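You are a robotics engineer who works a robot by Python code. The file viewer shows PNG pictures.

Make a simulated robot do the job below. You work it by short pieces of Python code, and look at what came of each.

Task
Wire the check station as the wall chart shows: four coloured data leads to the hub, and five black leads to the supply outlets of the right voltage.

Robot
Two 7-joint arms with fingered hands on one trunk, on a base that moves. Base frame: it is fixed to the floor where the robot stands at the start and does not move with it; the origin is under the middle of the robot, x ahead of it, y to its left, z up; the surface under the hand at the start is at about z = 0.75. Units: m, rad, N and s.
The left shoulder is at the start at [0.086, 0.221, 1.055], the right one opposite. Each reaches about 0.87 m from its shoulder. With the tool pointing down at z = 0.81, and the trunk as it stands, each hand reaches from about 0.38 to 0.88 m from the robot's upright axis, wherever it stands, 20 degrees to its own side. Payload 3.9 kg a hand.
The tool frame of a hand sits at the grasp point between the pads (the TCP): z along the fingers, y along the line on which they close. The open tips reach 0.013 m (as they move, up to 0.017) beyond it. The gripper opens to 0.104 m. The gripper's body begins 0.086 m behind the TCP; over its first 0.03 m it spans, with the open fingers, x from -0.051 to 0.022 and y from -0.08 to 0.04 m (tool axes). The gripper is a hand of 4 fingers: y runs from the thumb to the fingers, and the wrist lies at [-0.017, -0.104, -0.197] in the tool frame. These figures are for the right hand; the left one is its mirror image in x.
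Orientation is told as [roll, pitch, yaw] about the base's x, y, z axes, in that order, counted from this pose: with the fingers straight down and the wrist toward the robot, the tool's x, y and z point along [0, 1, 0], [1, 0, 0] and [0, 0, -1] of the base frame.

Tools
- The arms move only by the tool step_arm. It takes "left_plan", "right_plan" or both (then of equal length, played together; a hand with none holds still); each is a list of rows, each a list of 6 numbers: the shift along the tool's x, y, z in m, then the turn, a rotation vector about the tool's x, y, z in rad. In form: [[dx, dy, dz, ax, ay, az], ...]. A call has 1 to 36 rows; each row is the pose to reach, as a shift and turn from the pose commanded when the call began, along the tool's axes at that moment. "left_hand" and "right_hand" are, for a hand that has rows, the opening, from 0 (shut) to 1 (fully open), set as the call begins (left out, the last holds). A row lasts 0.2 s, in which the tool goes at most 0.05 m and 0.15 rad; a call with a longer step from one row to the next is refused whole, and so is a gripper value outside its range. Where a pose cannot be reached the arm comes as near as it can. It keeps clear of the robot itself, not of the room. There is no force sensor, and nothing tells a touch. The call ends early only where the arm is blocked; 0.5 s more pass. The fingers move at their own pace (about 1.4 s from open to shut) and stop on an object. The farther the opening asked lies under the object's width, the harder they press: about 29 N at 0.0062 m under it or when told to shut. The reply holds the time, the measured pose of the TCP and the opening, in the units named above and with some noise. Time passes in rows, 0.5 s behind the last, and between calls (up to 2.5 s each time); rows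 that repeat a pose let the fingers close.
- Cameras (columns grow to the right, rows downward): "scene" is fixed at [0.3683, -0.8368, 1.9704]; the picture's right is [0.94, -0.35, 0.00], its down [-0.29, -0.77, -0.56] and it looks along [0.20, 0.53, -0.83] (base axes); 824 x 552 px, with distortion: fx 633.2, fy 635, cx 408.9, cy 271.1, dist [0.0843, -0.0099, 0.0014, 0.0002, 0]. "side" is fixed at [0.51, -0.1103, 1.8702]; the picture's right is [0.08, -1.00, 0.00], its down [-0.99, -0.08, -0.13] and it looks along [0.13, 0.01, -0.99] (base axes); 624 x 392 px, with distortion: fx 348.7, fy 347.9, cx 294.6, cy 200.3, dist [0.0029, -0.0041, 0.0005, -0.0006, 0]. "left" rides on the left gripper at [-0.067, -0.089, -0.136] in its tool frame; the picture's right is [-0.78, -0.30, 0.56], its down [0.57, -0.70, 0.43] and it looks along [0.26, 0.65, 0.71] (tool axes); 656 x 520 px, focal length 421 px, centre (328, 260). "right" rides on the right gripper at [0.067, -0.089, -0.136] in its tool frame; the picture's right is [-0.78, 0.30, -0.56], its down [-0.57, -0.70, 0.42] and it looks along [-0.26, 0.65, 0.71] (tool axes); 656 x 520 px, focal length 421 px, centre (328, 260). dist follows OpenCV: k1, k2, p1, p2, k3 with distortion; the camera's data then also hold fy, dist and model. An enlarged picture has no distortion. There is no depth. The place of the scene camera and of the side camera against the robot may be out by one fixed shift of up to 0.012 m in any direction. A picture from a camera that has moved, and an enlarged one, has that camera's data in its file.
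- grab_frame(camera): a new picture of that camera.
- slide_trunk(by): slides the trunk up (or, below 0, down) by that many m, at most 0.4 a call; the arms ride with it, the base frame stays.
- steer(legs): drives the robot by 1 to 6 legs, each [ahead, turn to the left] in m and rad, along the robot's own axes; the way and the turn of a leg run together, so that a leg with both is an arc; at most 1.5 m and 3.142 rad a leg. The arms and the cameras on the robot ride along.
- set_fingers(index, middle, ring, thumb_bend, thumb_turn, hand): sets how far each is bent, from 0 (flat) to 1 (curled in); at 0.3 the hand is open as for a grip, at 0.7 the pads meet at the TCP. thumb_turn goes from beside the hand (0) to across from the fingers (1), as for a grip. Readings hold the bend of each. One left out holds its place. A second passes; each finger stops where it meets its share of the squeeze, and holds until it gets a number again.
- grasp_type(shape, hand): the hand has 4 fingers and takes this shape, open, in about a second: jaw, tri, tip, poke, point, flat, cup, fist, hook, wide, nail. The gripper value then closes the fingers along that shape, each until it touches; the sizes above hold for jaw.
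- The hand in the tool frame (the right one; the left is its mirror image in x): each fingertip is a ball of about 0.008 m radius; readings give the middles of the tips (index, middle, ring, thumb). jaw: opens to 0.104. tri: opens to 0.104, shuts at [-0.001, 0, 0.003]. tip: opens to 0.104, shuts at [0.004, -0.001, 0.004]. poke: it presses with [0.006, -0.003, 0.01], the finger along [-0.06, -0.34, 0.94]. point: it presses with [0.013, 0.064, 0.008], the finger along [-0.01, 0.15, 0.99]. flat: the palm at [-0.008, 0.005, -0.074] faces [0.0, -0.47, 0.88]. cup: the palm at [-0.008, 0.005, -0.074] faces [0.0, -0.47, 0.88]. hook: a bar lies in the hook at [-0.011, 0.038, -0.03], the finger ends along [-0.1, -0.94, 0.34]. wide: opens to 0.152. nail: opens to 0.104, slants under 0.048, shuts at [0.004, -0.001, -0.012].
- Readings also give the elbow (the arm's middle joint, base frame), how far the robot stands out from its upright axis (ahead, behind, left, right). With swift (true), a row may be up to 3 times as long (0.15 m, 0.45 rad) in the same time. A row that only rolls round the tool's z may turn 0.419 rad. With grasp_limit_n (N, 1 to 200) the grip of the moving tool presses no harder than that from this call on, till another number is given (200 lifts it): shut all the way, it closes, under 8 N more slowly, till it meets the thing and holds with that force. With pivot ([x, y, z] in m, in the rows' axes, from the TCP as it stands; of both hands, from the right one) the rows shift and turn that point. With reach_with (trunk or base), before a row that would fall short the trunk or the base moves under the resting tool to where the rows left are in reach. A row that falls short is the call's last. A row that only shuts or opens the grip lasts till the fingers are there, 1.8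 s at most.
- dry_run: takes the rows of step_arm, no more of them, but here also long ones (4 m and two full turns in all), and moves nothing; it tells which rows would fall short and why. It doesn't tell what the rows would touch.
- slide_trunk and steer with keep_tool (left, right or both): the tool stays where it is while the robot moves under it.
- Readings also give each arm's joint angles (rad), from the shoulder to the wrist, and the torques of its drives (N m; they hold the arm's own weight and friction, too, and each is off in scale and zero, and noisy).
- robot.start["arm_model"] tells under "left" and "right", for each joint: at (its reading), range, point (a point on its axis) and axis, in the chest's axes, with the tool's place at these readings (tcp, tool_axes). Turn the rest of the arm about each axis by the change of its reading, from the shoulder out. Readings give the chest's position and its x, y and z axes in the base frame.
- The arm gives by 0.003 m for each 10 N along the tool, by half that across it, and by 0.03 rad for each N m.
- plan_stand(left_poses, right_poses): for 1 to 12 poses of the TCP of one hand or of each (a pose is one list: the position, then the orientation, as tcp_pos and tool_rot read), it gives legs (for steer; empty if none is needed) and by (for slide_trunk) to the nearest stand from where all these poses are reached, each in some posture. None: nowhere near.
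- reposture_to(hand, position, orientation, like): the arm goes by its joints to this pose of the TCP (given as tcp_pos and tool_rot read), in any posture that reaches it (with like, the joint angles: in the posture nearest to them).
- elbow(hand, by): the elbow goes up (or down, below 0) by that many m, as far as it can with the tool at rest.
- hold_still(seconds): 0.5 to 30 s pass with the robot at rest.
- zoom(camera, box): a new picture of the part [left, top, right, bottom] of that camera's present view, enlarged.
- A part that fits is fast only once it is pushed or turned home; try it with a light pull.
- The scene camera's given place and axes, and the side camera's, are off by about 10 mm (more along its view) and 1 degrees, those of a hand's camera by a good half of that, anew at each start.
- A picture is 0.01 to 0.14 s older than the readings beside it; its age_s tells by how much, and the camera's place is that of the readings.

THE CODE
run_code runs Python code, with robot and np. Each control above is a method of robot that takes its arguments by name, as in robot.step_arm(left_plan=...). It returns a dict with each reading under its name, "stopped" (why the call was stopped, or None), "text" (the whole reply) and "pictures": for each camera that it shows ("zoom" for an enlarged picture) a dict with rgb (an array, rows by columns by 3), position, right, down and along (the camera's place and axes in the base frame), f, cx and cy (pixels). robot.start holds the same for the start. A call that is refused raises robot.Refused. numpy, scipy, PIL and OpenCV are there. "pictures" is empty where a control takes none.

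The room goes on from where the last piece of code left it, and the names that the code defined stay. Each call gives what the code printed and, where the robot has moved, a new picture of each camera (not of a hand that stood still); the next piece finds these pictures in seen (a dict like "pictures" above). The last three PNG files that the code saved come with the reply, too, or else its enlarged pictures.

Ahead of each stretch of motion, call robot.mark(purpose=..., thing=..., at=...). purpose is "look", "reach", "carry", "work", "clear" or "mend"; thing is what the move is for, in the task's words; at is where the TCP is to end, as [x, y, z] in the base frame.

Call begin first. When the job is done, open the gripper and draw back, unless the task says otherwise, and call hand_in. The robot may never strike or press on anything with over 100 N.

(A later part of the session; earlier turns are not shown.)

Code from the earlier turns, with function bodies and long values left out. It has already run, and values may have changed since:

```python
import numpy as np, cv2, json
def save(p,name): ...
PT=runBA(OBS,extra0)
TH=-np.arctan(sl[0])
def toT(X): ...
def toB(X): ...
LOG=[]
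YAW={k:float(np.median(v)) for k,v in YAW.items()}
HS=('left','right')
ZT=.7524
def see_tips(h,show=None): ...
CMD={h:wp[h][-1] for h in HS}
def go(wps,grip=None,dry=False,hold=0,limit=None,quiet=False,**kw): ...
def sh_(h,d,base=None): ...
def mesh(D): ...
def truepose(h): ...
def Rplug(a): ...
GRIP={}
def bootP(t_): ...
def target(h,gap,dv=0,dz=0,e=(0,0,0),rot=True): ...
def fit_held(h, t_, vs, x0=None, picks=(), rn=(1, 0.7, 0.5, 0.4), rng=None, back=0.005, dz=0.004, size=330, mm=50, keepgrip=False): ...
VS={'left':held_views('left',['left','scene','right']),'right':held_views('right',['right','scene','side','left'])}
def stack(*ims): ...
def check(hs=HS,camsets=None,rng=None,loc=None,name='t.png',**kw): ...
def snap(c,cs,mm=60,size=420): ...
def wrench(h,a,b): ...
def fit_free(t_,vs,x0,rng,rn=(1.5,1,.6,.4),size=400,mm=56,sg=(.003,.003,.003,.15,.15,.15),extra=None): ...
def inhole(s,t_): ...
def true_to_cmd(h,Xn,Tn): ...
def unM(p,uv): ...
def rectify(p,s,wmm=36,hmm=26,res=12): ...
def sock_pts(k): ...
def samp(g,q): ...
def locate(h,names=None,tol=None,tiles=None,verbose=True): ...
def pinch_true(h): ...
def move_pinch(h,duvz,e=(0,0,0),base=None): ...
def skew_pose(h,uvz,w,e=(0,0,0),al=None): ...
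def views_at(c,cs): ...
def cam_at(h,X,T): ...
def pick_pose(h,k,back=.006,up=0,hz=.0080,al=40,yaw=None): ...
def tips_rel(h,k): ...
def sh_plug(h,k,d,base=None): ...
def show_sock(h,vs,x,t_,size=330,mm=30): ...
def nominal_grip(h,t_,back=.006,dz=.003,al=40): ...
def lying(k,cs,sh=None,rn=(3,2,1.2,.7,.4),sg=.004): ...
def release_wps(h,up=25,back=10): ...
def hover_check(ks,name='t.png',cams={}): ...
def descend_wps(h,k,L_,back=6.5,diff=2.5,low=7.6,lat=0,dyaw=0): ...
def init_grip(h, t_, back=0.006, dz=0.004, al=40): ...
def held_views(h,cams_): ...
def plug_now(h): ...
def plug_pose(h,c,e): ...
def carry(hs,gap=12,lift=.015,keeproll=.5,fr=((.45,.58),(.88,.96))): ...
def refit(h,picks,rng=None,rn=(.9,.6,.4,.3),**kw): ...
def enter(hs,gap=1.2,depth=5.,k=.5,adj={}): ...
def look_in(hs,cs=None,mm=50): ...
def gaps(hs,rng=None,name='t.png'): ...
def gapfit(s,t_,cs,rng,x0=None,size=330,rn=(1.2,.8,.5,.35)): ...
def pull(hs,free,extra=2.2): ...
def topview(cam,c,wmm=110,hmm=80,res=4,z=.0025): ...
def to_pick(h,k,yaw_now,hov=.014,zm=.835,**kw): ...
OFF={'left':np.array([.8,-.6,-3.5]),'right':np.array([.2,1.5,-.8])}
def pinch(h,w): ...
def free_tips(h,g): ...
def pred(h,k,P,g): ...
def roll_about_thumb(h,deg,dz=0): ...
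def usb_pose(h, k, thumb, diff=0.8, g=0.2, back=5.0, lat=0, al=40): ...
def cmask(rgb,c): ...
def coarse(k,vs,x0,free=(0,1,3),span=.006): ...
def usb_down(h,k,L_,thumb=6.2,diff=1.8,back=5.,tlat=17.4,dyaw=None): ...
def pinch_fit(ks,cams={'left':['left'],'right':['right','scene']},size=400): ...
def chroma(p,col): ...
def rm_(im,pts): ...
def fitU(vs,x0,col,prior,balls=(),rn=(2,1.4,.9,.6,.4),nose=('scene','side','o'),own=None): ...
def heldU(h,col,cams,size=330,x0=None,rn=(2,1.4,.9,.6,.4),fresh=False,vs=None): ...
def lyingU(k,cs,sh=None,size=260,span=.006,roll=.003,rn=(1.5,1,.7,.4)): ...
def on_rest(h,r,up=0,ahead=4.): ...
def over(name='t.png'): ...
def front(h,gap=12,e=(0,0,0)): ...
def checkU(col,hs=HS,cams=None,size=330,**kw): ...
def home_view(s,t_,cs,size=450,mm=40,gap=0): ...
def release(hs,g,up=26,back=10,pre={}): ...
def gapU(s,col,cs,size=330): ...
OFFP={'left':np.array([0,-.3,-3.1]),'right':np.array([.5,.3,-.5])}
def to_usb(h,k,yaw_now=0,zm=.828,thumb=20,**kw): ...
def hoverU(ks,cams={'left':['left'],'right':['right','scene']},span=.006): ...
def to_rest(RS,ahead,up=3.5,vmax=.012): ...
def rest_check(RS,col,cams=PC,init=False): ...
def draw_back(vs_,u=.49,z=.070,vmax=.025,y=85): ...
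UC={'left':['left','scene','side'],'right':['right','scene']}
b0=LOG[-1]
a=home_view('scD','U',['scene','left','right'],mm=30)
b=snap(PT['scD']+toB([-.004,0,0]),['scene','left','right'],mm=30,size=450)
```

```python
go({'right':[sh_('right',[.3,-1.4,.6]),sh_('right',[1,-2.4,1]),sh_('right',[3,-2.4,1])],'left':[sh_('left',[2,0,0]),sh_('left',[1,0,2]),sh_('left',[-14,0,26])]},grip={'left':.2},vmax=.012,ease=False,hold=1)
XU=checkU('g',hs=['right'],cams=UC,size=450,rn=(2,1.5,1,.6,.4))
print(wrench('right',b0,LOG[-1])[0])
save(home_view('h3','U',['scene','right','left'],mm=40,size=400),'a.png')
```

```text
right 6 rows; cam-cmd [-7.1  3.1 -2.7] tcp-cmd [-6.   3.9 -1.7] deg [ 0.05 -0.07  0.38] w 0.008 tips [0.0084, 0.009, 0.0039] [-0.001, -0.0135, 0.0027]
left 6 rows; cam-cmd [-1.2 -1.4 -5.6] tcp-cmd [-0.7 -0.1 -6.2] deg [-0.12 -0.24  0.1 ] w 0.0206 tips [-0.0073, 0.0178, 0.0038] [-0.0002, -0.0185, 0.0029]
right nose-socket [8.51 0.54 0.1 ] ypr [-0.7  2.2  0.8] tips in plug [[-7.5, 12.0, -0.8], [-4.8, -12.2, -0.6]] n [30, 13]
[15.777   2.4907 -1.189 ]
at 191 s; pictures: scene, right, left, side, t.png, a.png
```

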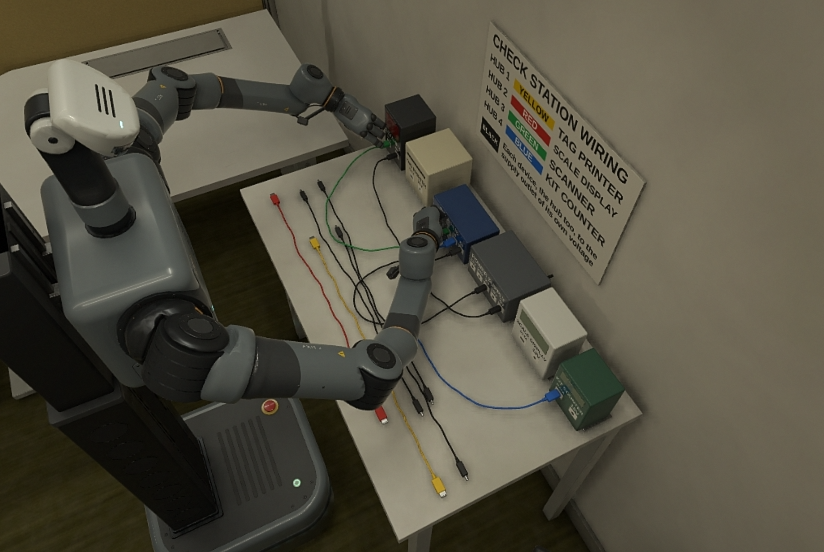

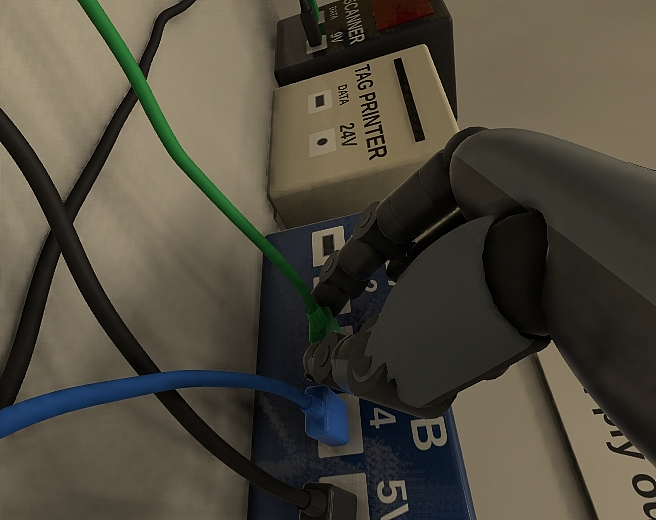

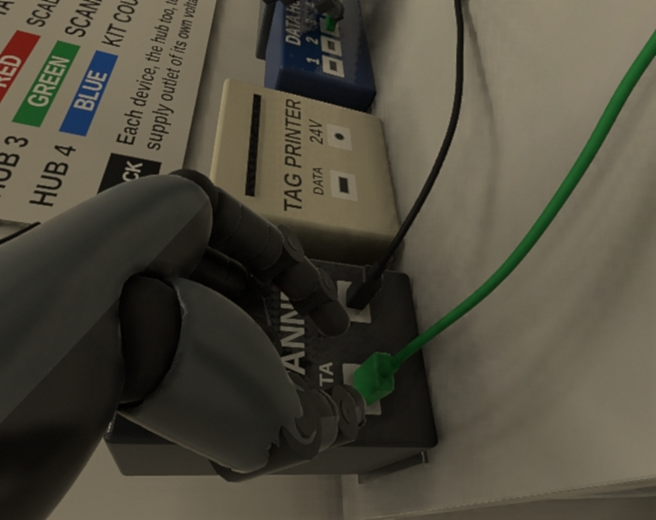

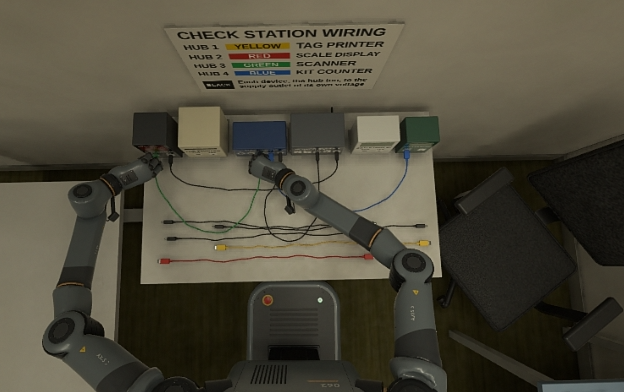

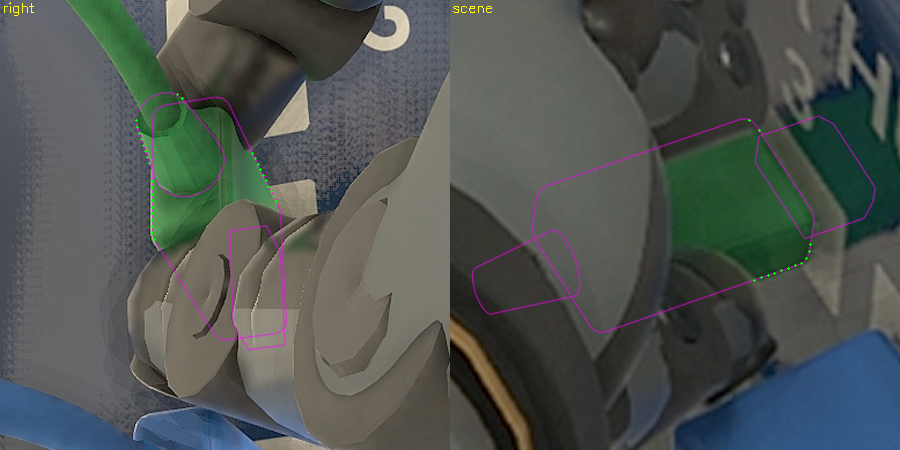

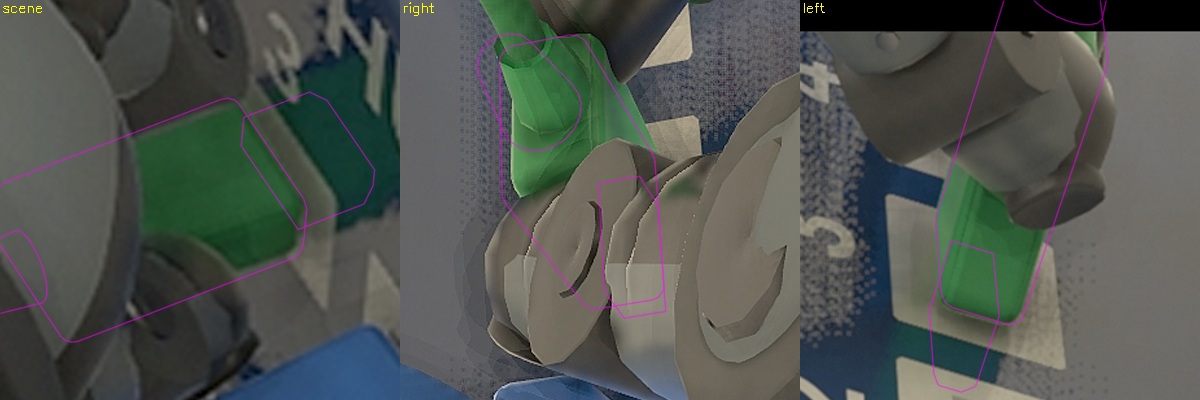

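```python
robot.mark(purpose='work',thing='press the green plug home in hub port 3 and try it with a light pull',at=CMD['right'][0].tolist())
go({'right':[sh_('right',[1.6,0,-.5]),sh_('right',[1.6,0,-.5]),sh_('right',[-8,2.6,-.8])]},vmax=.005)
for h in HS: locate(h,verbose=False)
print(wrench('right',b0,LOG[-1])[0])
a=home_view('h3','U',['scene','right','left'],mm=40,size=400)
z=robot.zoom(camera='side',box=[130,170,330,295])['pictures']['zoom']['rgb']
save(a,'t.png'); save(cv2.resize(z,None,fx=1.9,fy=1.9,interpolation=cv2.INTER_CUBIC),'a.png')
z=robot.zoom(camera='side',box=[270,170,470,295])['pictures']['zoom']['rgb']; save(cv2.resize(z,None,fx=1.9,fy=1.9,interpolation=cv2.INTER_CUBIC),'b.png')
```

```text
right 5 rows; cam-cmd [ 0.6  2.3 -2.7] tcp-cmd [-0.7  1.7 -2.8] deg [-0.04 -0.27 -0.08] w 0.0081 tips [0.0084, 0.009, 0.0039] [-0.0029, -0.0125, 0.0026]
[2.6837 1.734  0.0923]
at 192 s; pictures: scene, side, t.png, a.png, b.png
```

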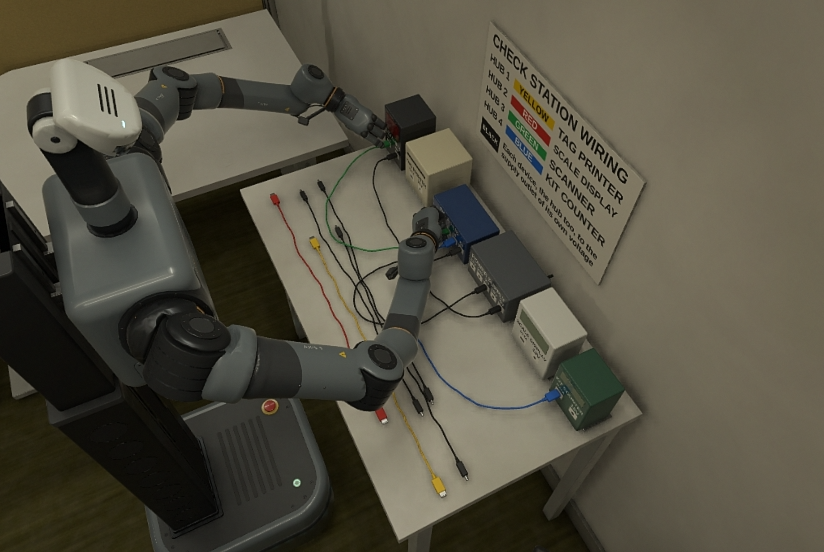

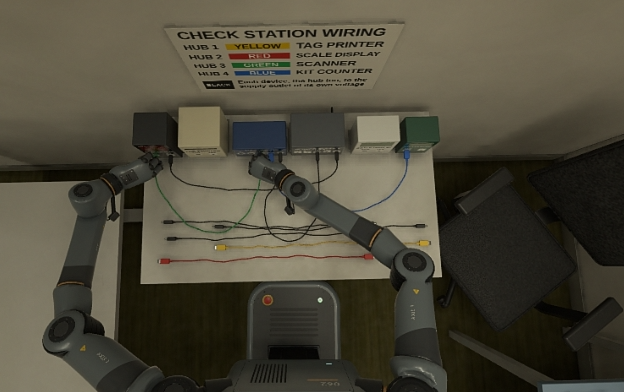

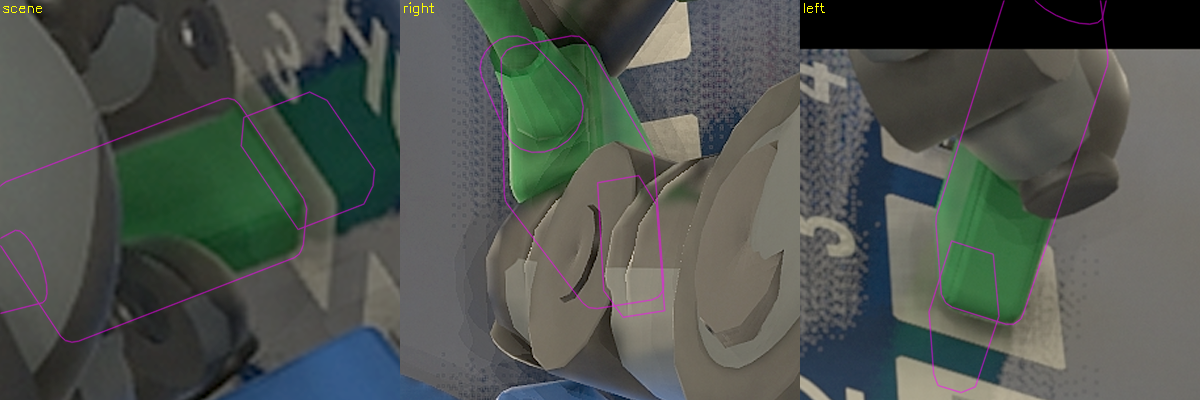

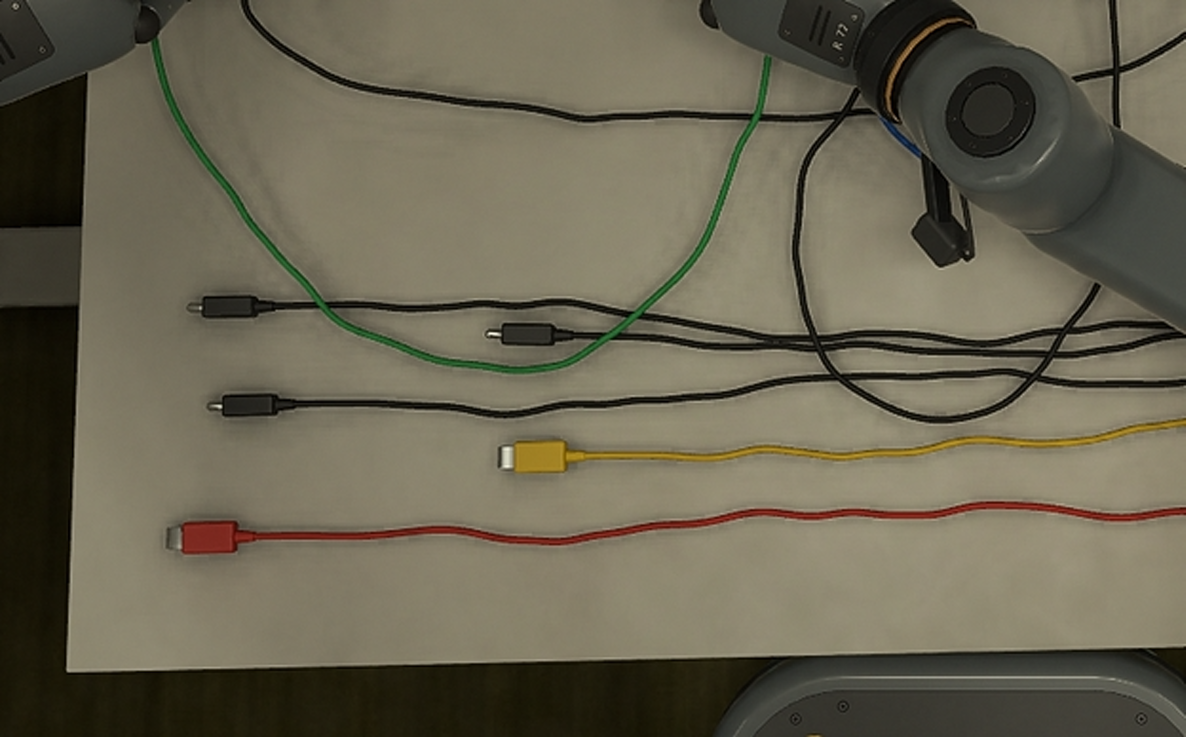

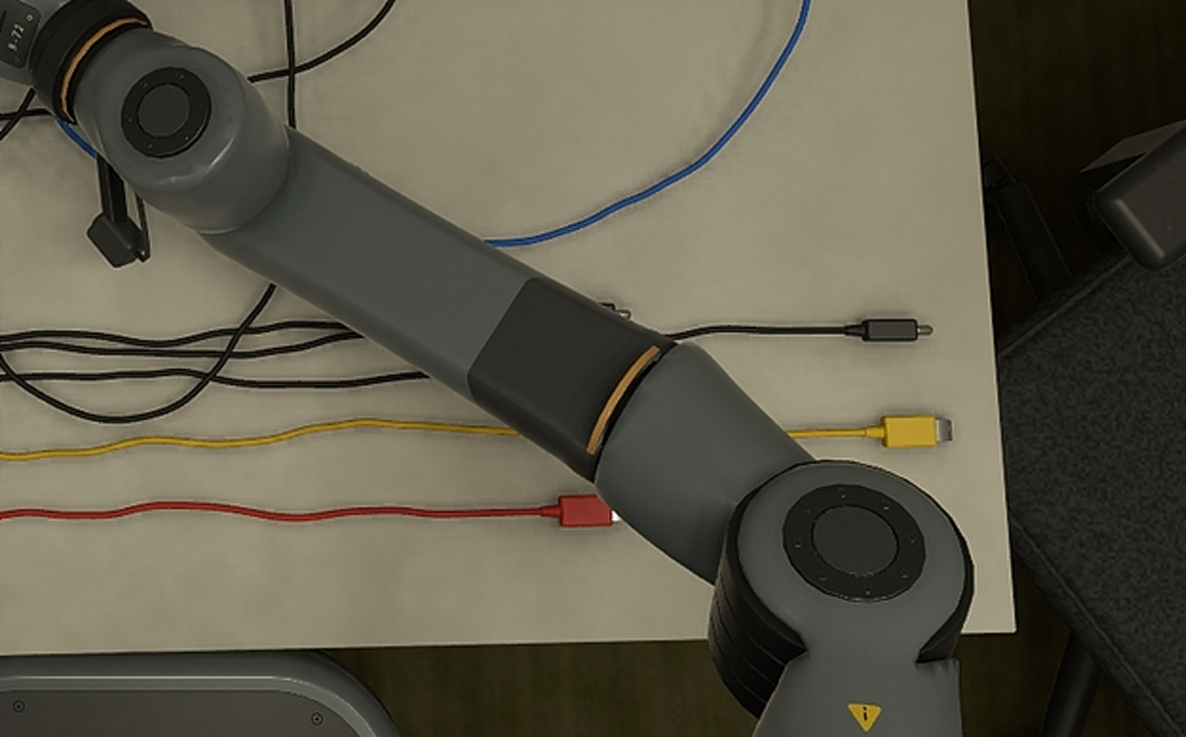

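```python
release(['right'],.165,up=28,back=14,pre={'right':(1,2.2,0)})
for h in HS: locate(h,verbose=False)
a=stack(gapU('scD','g',['left','scene','side']),gapU('h3','g',['right','scene','left'])); save(a,'a.png')
sh=[]; lying('k3L',['scene','side'],sh); PT['k3R']=toB([.572,-.412,.7566]); YAW['k3R']=TH+np.radians(-90)
save(np.hstack([sh[0],snap(PT['k3R'],['scene','side'],mm=90,size=400)[:220*0+400]]) if False else stack(sh[0],np.hstack([topview('scene',PT['k3R'],wmm=110,hmm=100),topview('side',PT['k3R'],wmm=110,hmm=100)])),'t.png')
```

```text
right 5 rows; cam-cmd [-2.6  1.2  0.6] tcp-cmd [-3.4  0.3  0.3] deg [ 0.05 -0.29  0.12] w 0.0196 tips [0.0076, 0.0165, 0.0037] [-0.0013, -0.0176, 0.0015]
scD gap mm 0.63 angles [-0.6  2.1  1.6] [17, 43, 9]
h3 gap mm 0.41 angles [-0.5  0.3 -1.3] [27, 22, 41]
k3L [0.5896 0.2375 0.756 ] shift [ 0.1  0.2 -0.6] yaw 89.8
at 195 s; pictures: scene, right, side, a.png, t.png
```

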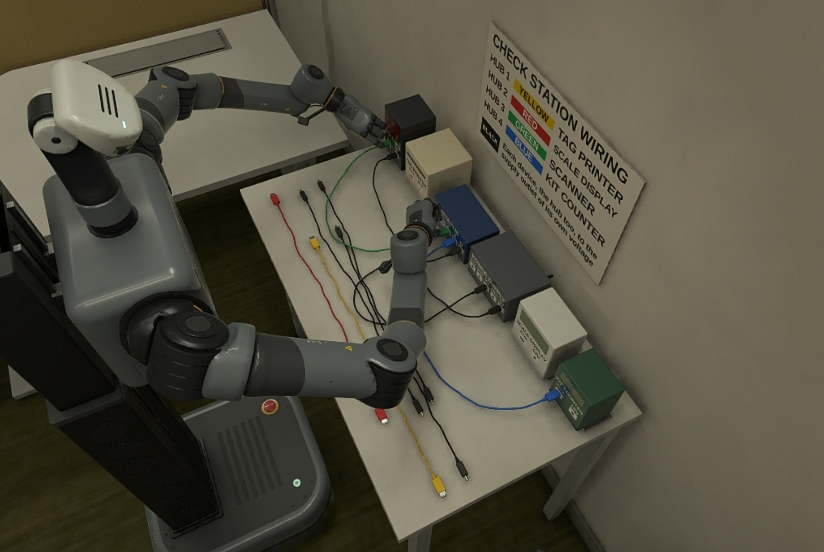

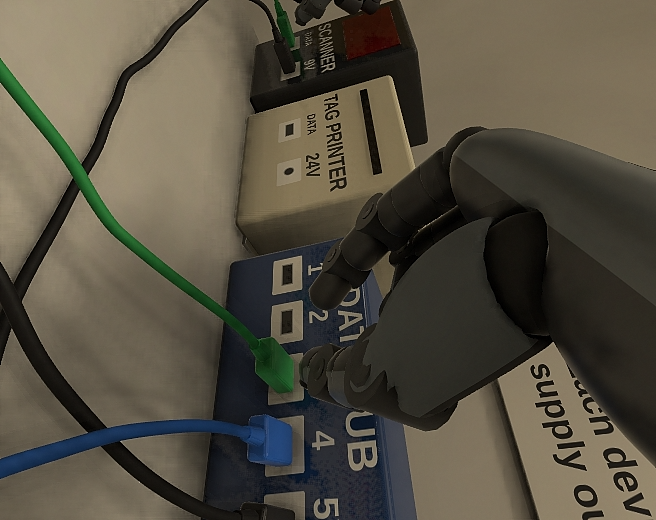

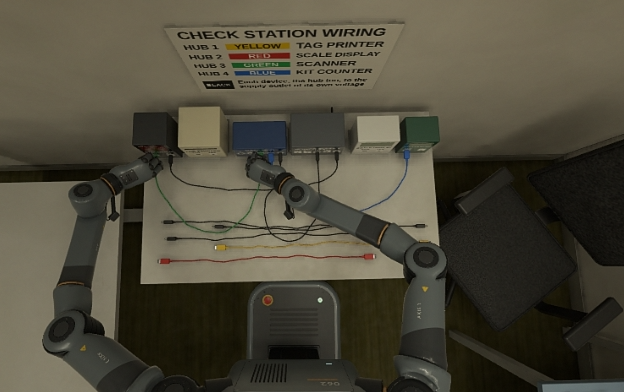

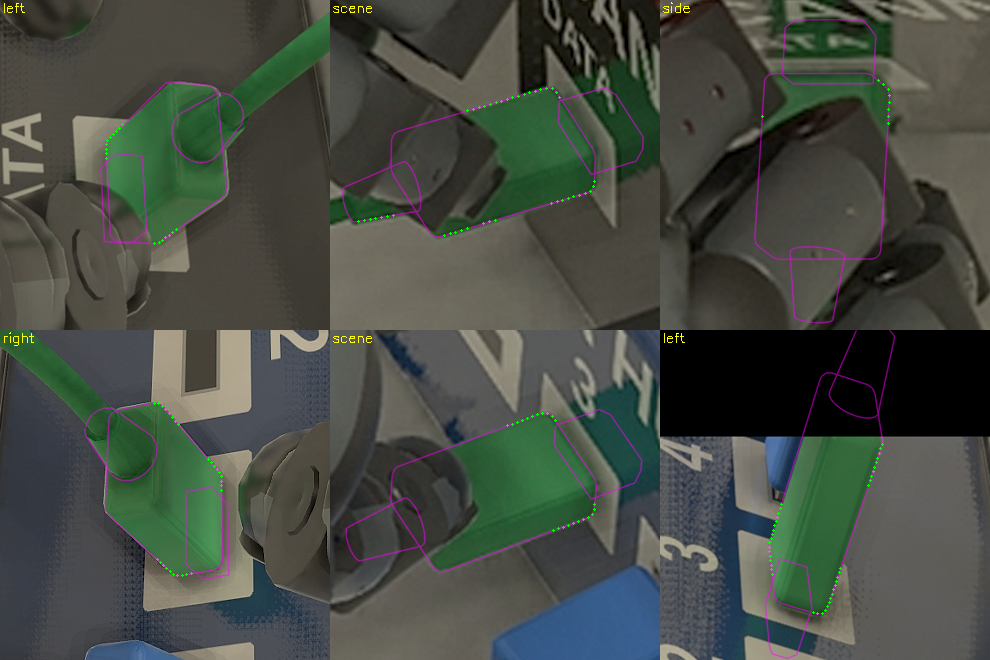

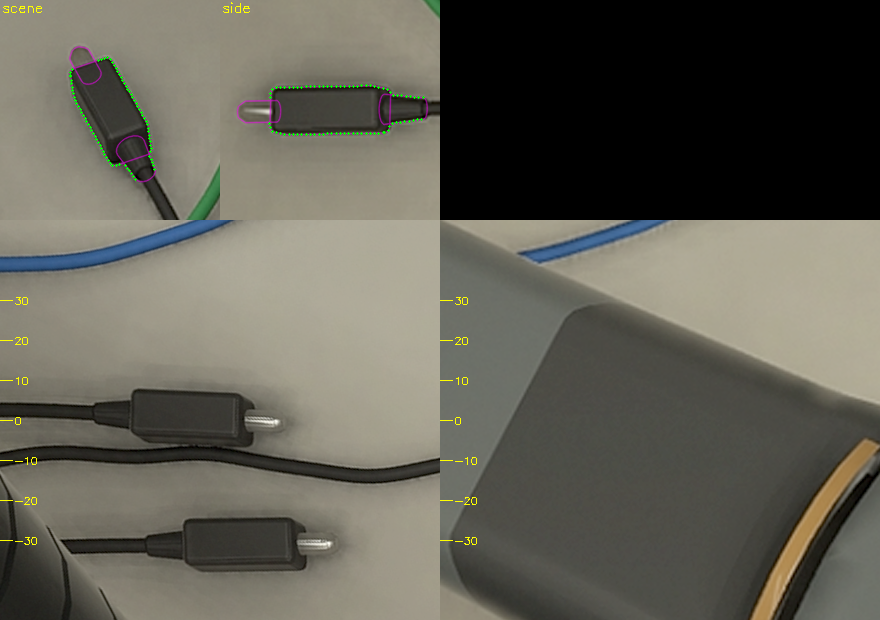

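```python
PT['k3R']=toB([.5715,-.4062,.7566]); YAW['k3R']=TH+np.radians(-91.5)
sh=[]; lying('k3R',['scene'],sh,rn=(1.5,1,.6,.4)); save(sh[0],'a.png')
for h in HS: OFF[h]=OFFP[h].copy()
ks=dict(left='k3L',right='k3R'); sk=dict(left='p12',right='sdP'); GRIP.clear()
wp={'left':to_usb('left','k3L',thumb=22,diff=1.5,g=.18,back=6),'right':to_usb('right','k3R',thumb=22,diff=1.5,g=.18,back=6,lat=2)}
robot.mark(purpose='reach',thing='third black lead, both plugs',at=wp['left'][-1][0].tolist())
go(wp,grip={h:.18 for h in HS},vmax=.04)
TR=hover_check(ks)
```

```text
k3R [ 0.5718 -0.4064  0.7566] shift [ 0.3 -0.2 -0. ] yaw -92.6
left 19 rows; cam-cmd [ 0.2 -1.5 -3.3] tcp-cmd [ 0.  -1.8 -3.8] deg [-0.33  0.19  0.18] w 0.0194 tips [-0.008, 0.0175, 0.0044] [0.0001, -0.0184, 0.0034]
right 19 rows; cam-cmd [-0.7  2.  -2.3] tcp-cmd [ 0.2  1.  -2.4] deg [-0.12 -0.55  0.33] w 0.0203 tips [0.0076, 0.0165, 0.0037] [-0.0014, -0.0184, 0.0016]
left located scD:36/0.02 scP:35/0.11 shift [-0.32  0.9   0.32] mrad [-0.9 -0.6 -0.5]
k3L seen shift [-0.3 -0.2 -0.7] along ray 2.7 yaw 89.6 was 89.8
left tips seen [-0.008   0.0172  0.0046] [-0.0005 -0.0185  0.0037] read [-0.008   0.0175  0.0044] [ 0.0001 -0.0184  0.0034]
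left tips (fwd,left,height) [[-3.3, -18.1, 23.5], [-8.0, 18.0, 22.0]] mid [-5.7 -0.1 22.8] true-cmd [-0.3 -0.5 -2.9]
right located sdP:20/0.08 kcD:37/0.12 kcP:51/0.05 shift [ 0.58 -0.69  0.31] mrad [0.5 0.5 0.1]
k3R seen shift [ 0.1  0.2 -0.4] along ray 3.1 yaw -92.3 was -92.6
right tips seen [0.0074 0.0167 0.0034] [-0.0005 -0.0184  0.002 ] read [0.0076 0.0165 0.0037] [-0.0014 -0.0184  0.0016]
right tips (fwd,left,height) [[-5.4, 19.2, 22.8], [-9.6, -16.6, 21.2]] mid [-7.5  1.3 22. ] true-cmd [-0.1  1.3 -1.9]
at 199 s; pictures: scene, right, left, side, a.png, t.png
```

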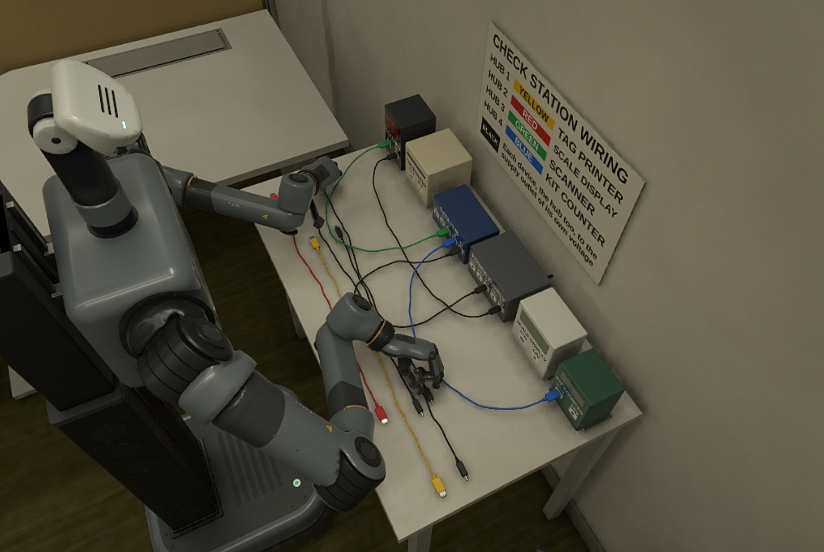

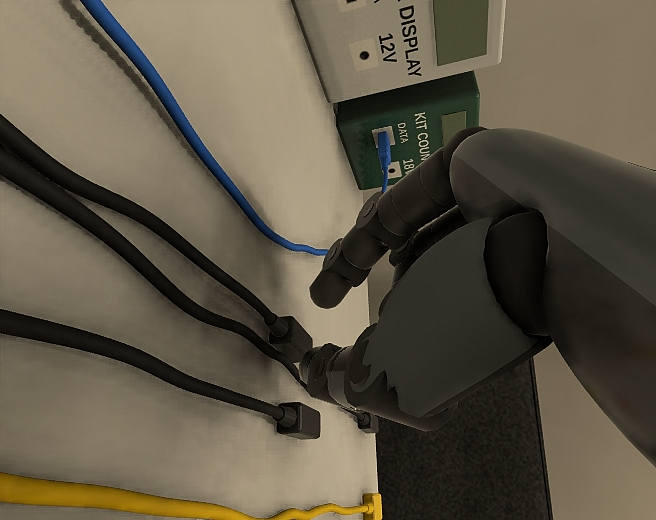

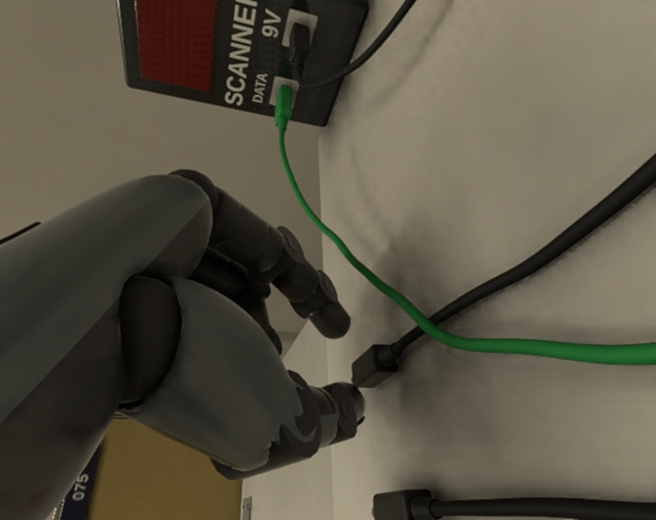

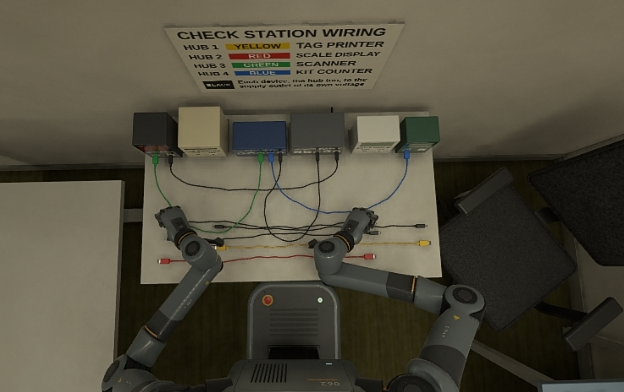

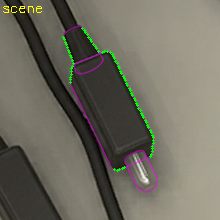

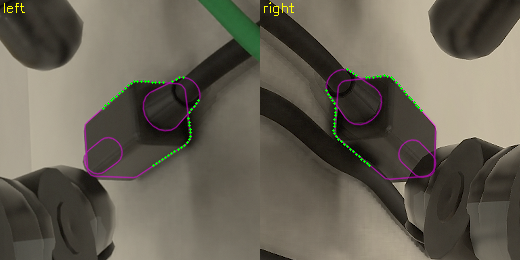

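```python
def bar_down(h,k,L_,thumb=7.3,diff=.8,back=6.5,tlat=17,d0=3.5):
    d=L_[0]-L_[1]; return usb_down(h,k,L_,thumb=thumb,diff=diff,back=back,tlat=tlat,dyaw=np.degrees(np.arctan((d[0]-d0)/d[1])))
b0=LOG[-1]
go({'left':bar_down('left','k3L',TR['left']),'right':bar_down('right','k3R',TR['right'],tlat=15.5)},vmax=.007)
for h in HS: locate(h,verbose=False); TR[h]=tips_rel(h,ks[h]); print(wrench(h,b0,LOG[-1])[0])
ok=all(TR[h][:,2].max()<11.2 for h in HS); print(ok)
if ok:
    go({h:[CMD[h]] for h in HS},grip={h:0 for h in HS},limit=20,hold=2)
    for h in HS: locate(h,verbose=False); TR[h]=tips_rel(h,ks[h]); print(wrench(h,b0,LOG[-1])[0])
save(np.hstack([snap(PT['k3L'],['left'],mm=50,size=400),snap(PT['k3R'],['right','scene'],mm=50,size=400)]),'t.png')
```

```text
left dyaw -1.9 roll 1.1 move [  0.7  -1.  -14.7]
right dyaw 1.1 roll -1.3 move [  2.3   1.1 -13.9]
left 3 rows; cam-cmd [-0.5 -0.3 -1.5] tcp-cmd [ 0.4 -0.6 -3.4] deg [-0.29  0.06  0.45] w 0.0193 tips [-0.008, 0.0175, 0.0044] [0.0018, -0.0175, 0.0033]
right 3 rows; cam-cmd [-0.6  0.6 -0.9] tcp-cmd [-1.6  1.3 -1.2] deg [ 0.05 -0.5  -0.15] w 0.0211 tips [0.0076, 0.0165, 0.0037] [-0.0009, -0.0175, 0.0018]
left tips seen [-0.008   0.0172  0.0046] [ 0.0011 -0.0182  0.004 ] read [-0.008   0.0175  0.0044] [ 0.0018 -0.0175  0.0033]
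left tips (fwd,left,height) [[-3.1, -19.3, 9.5], [-5.3, 17.1, 9.5]] mid [-4.2 -1.1  9.5] true-cmd [-0.2  0.2 -1.6]
[ 1.3132  0.0872 -4.6574]
right tips seen [0.0074 0.0168 0.0034] [-0.0012 -0.0177  0.0018] read [0.0076 0.0165 0.0037] [-0.0009 -0.0175  0.0018]
right tips (fwd,left,height) [[-3.4, 19.8, 9.7], [-6.7, -15.6, 9.7]] mid [-5.   2.1  9.7] true-cmd [-0.7  1.1 -0.2]
[-0.4318 -0.0515 -2.906 ]
True
left 2 rows; cam-cmd [ 0.5 -1.3 -0.5] tcp-cmd [ 1.9 -0.9 -1.4] deg [-0.32 -0.24  0.26] w 0.0077 tips [-0.0079, 0.0086, 0.004] [0.0036, -0.0105, 0.0012]
right 2 rows; cam-cmd [1.5 2.4 1.4] tcp-cmd [0.7 1.1 0.5] deg [-0.03 -0.86 -0.02] w 0.0035 tips [0.0066, 0.0091, 0.0033] [-0.0048, -0.0085, 0.003]
left tips seen [-0.0077  0.0096  0.0032] [ 0.0028 -0.0107  0.0017] read [-0.0079  0.0086  0.004 ] [ 0.0036 -0.0105  0.0012]
left tips (fwd,left,height) [[-5.5, -12.8, 10.1], [-3.7, 9.7, 14.1]] mid [-4.6 -1.5 12.1] true-cmd [ 0.5  0.2 -1. ]
[-1.9944 -1.0372 -4.3692]
right tips seen [0.007  0.0094 0.0032] [-0.0047 -0.0069  0.002 ] read [0.0066 0.0091 0.0033] [-0.0048 -0.0085  0.003 ]
right tips (fwd,left,height) [[-5.2, 13.7, 9.8], [-1.5, -5.4, 14.7]] mid [-3.3  4.2 12.2] true-cmd [0.4 1.2 0.8]
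[-1.9428  0.1986 -5.8899]
at 202 s; pictures: scene, right, left, side, t.png
```

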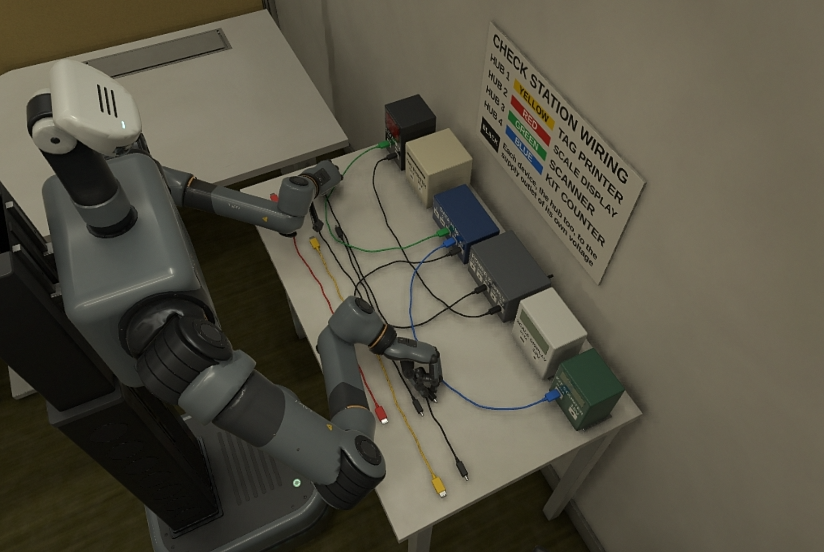

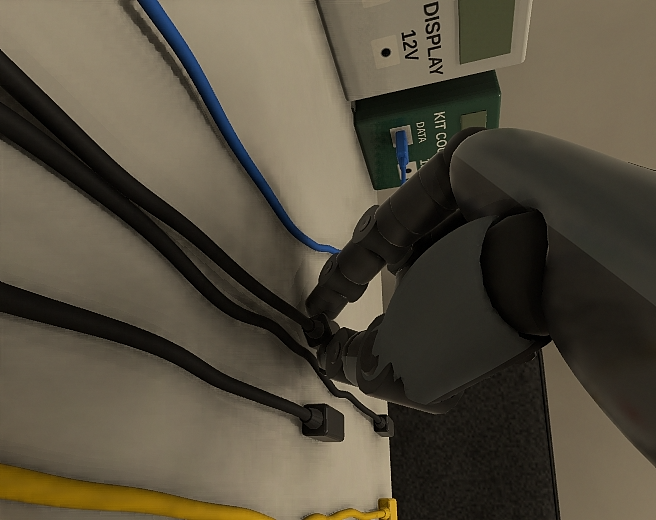

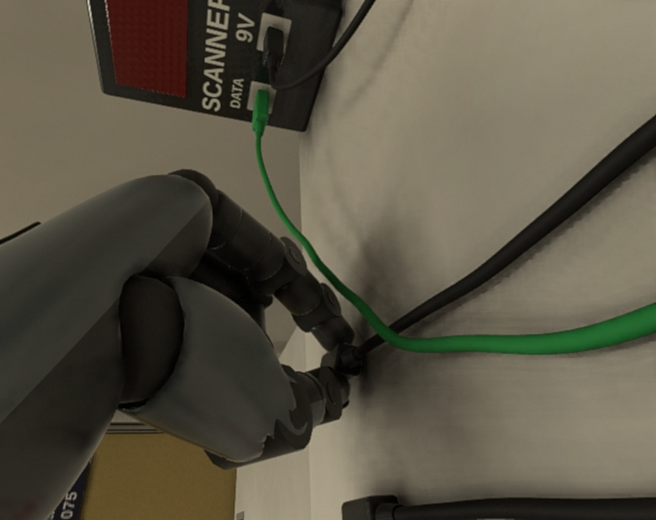

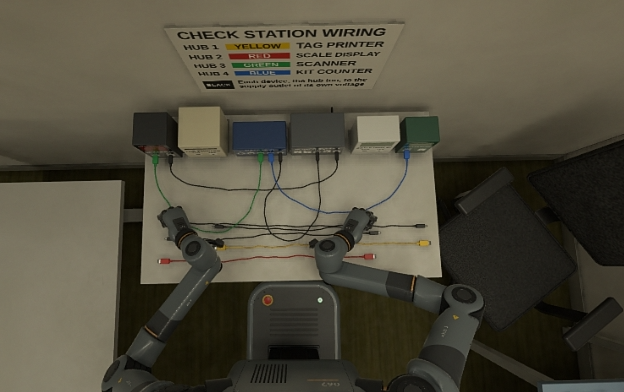

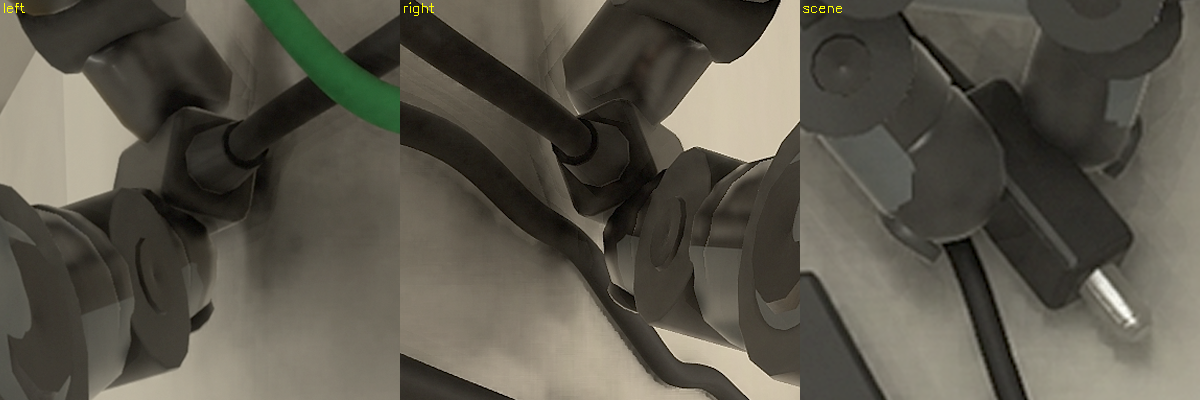

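```python
def heldB(h,cams,x0=None,size=400,rn=(1.5,1,.7,.5,.4),rng=None,roll=None):
    X,T=truepose(h); tp=np.array(see_tips(h))@T.T+X; mid=tp.mean(0); ax=(tp[0]-tp[1])*(1 if h=='right' else -1); ax/=np.linalg.norm(ax); a=toT(ax)
    if x0 is None: e=[np.arctan2(-a[0],a[1]),0,np.arcsin(a[2]) if roll is None else np.radians(roll)]; x0=np.hstack([mid+Rplug(e)@[.005,0,-.004],e])
    vs=views_at(x0[:3].copy(),cams); VS[h]=vs
    def ex(x):
        l=(tp-x[:3])@Rplug(x[3:]); return np.array([l[:,1].sum()/.0015,(l[0,0]-l[1,0])/.003])*.2
    RG={h:(-30,-7,10),'scene':(2,30,45),'side':(12,30,45)}; RG.update(rng or {})
    x,im=fit_free('B',vs,x0,RG,rn=rn,size=size,mm=50,sg=(.002,.002,.002,.12,.1,.25),extra=ex); Rm=Rplug(x[3:])
    print(h,'centre',np.round(toT(x[:3]),4),'height',round((x[2]-ZT)*1000,1),'ypr',np.round(np.degrees(x[3:]),1),'tips in plug',np.round((tp-x[:3])@Rm*1000,1).tolist())
    GRIP[h]=(T.T@Rm,T.T@(x[:3]-X),'B'); return x,im
xl,i1=heldB('left',['left'],roll=20); xr,i2=heldB('right',['right','scene'],roll=-27); save(np.hstack([i1,i2]),'t.png')
```

```text
left tips seen [-0.0077  0.0096  0.0032] [ 0.0028 -0.0107  0.0017] read [-0.0079  0.0086  0.004 ] [ 0.0036 -0.0105  0.0012]
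left centre [0.5914 0.2378 0.7601] height 9.1 ypr [81.8 -6.7 15.8] tips in plug [[-4.1, -10.8, 4.6], [-4.9, 12.0, 2.4]]
right tips seen [0.007  0.0094 0.0032] [-0.0064 -0.0094  0.0027] read [0.0066 0.0091 0.0033] [-0.0048 -0.0085  0.003 ]
right centre [ 0.5742 -0.4077  0.7583] height 7.3 ypr [-79.9   9.7 -19.4] tips in plug [[-4.2, 11.1, 5.9], [-5.2, -11.7, 2.8]]
at 202 s; pictures: t.png
```

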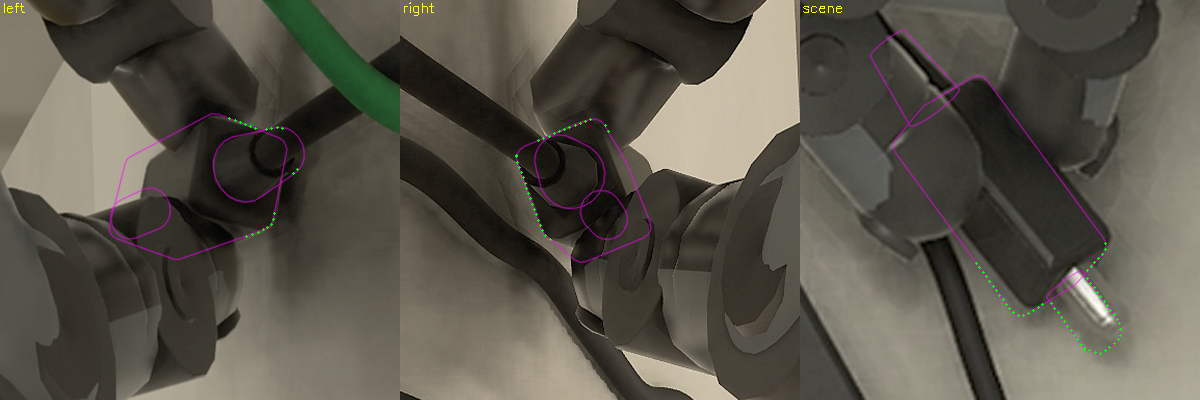

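```python
for h in HS: init_grip(h,'B',back=.005)
for h in HS: OFF[h]=OFFP[h].copy()
print(plug_now('left'),plug_now('right'))
wp=draw_back({'left':.212,'right':-.420},u=.48)
robot.mark(purpose='carry',thing='third black lead, out from under the loops',at=wp['left'][-1][0].tolist())
go(wp,vmax=.02)
for h in HS: locate(h,verbose=False)
xl,i1=heldB('left',['left']); xr,i2=heldB('right',['right','scene']); save(np.hstack([i1,i2]),'t.png'); over('a.png')
```

```text
(array([0.5898, 0.238 , 0.7585]), array([86.7449,  0.3   ,  9.2214])) (array([ 0.5745, -0.4084,  0.7593]), array([-87.8609,   0.1895,  -6.6915]))
left 9 rows; cam-cmd [ 0.5 -1.3 -2.1] tcp-cmd [ 0.1 -1.7 -3.7] deg [-0.36 -0.05  0.48] w 0.0077 tips [-0.0074, 0.0099, 0.0036] [0.0, -0.0128, 0.0017]
right 9 rows; cam-cmd [ 0.5  0.3 -1.7] tcp-cmd [ 0.5  0.7 -0.1] deg [-0.05 -0.45  0.16] w 0.0042 tips [0.0066, 0.0091, 0.0033] [-0.0042, -0.0111, 0.0015]
left tips seen [-0.0076  0.0099  0.0037] [ 0.0021 -0.0129  0.0007] read [-0.0074  0.0099  0.0036] [ 0.     -0.0128  0.0017]
left centre [0.4809 0.2094 0.8203] height 69.3 ypr [86.1  0.  -2.5] tips in plug [[-2.8, -11.7, 3.8], [-4.2, 13.0, 7.0]]
right tips seen [0.0069 0.0093 0.0033] [-0.0043 -0.0122  0.0021] read [0.0066 0.0091 0.0033] [-0.0042 -0.0111  0.0015]
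right centre [ 0.4793 -0.4202  0.8194] height 68.4 ypr [-79.9  -1.1  -7.5] tips in plug [[-4.9, 11.8, 4.4], [-6.8, -12.4, 3.2]]
at 205 s; pictures: scene, right, left, side, t.png, a.png
```

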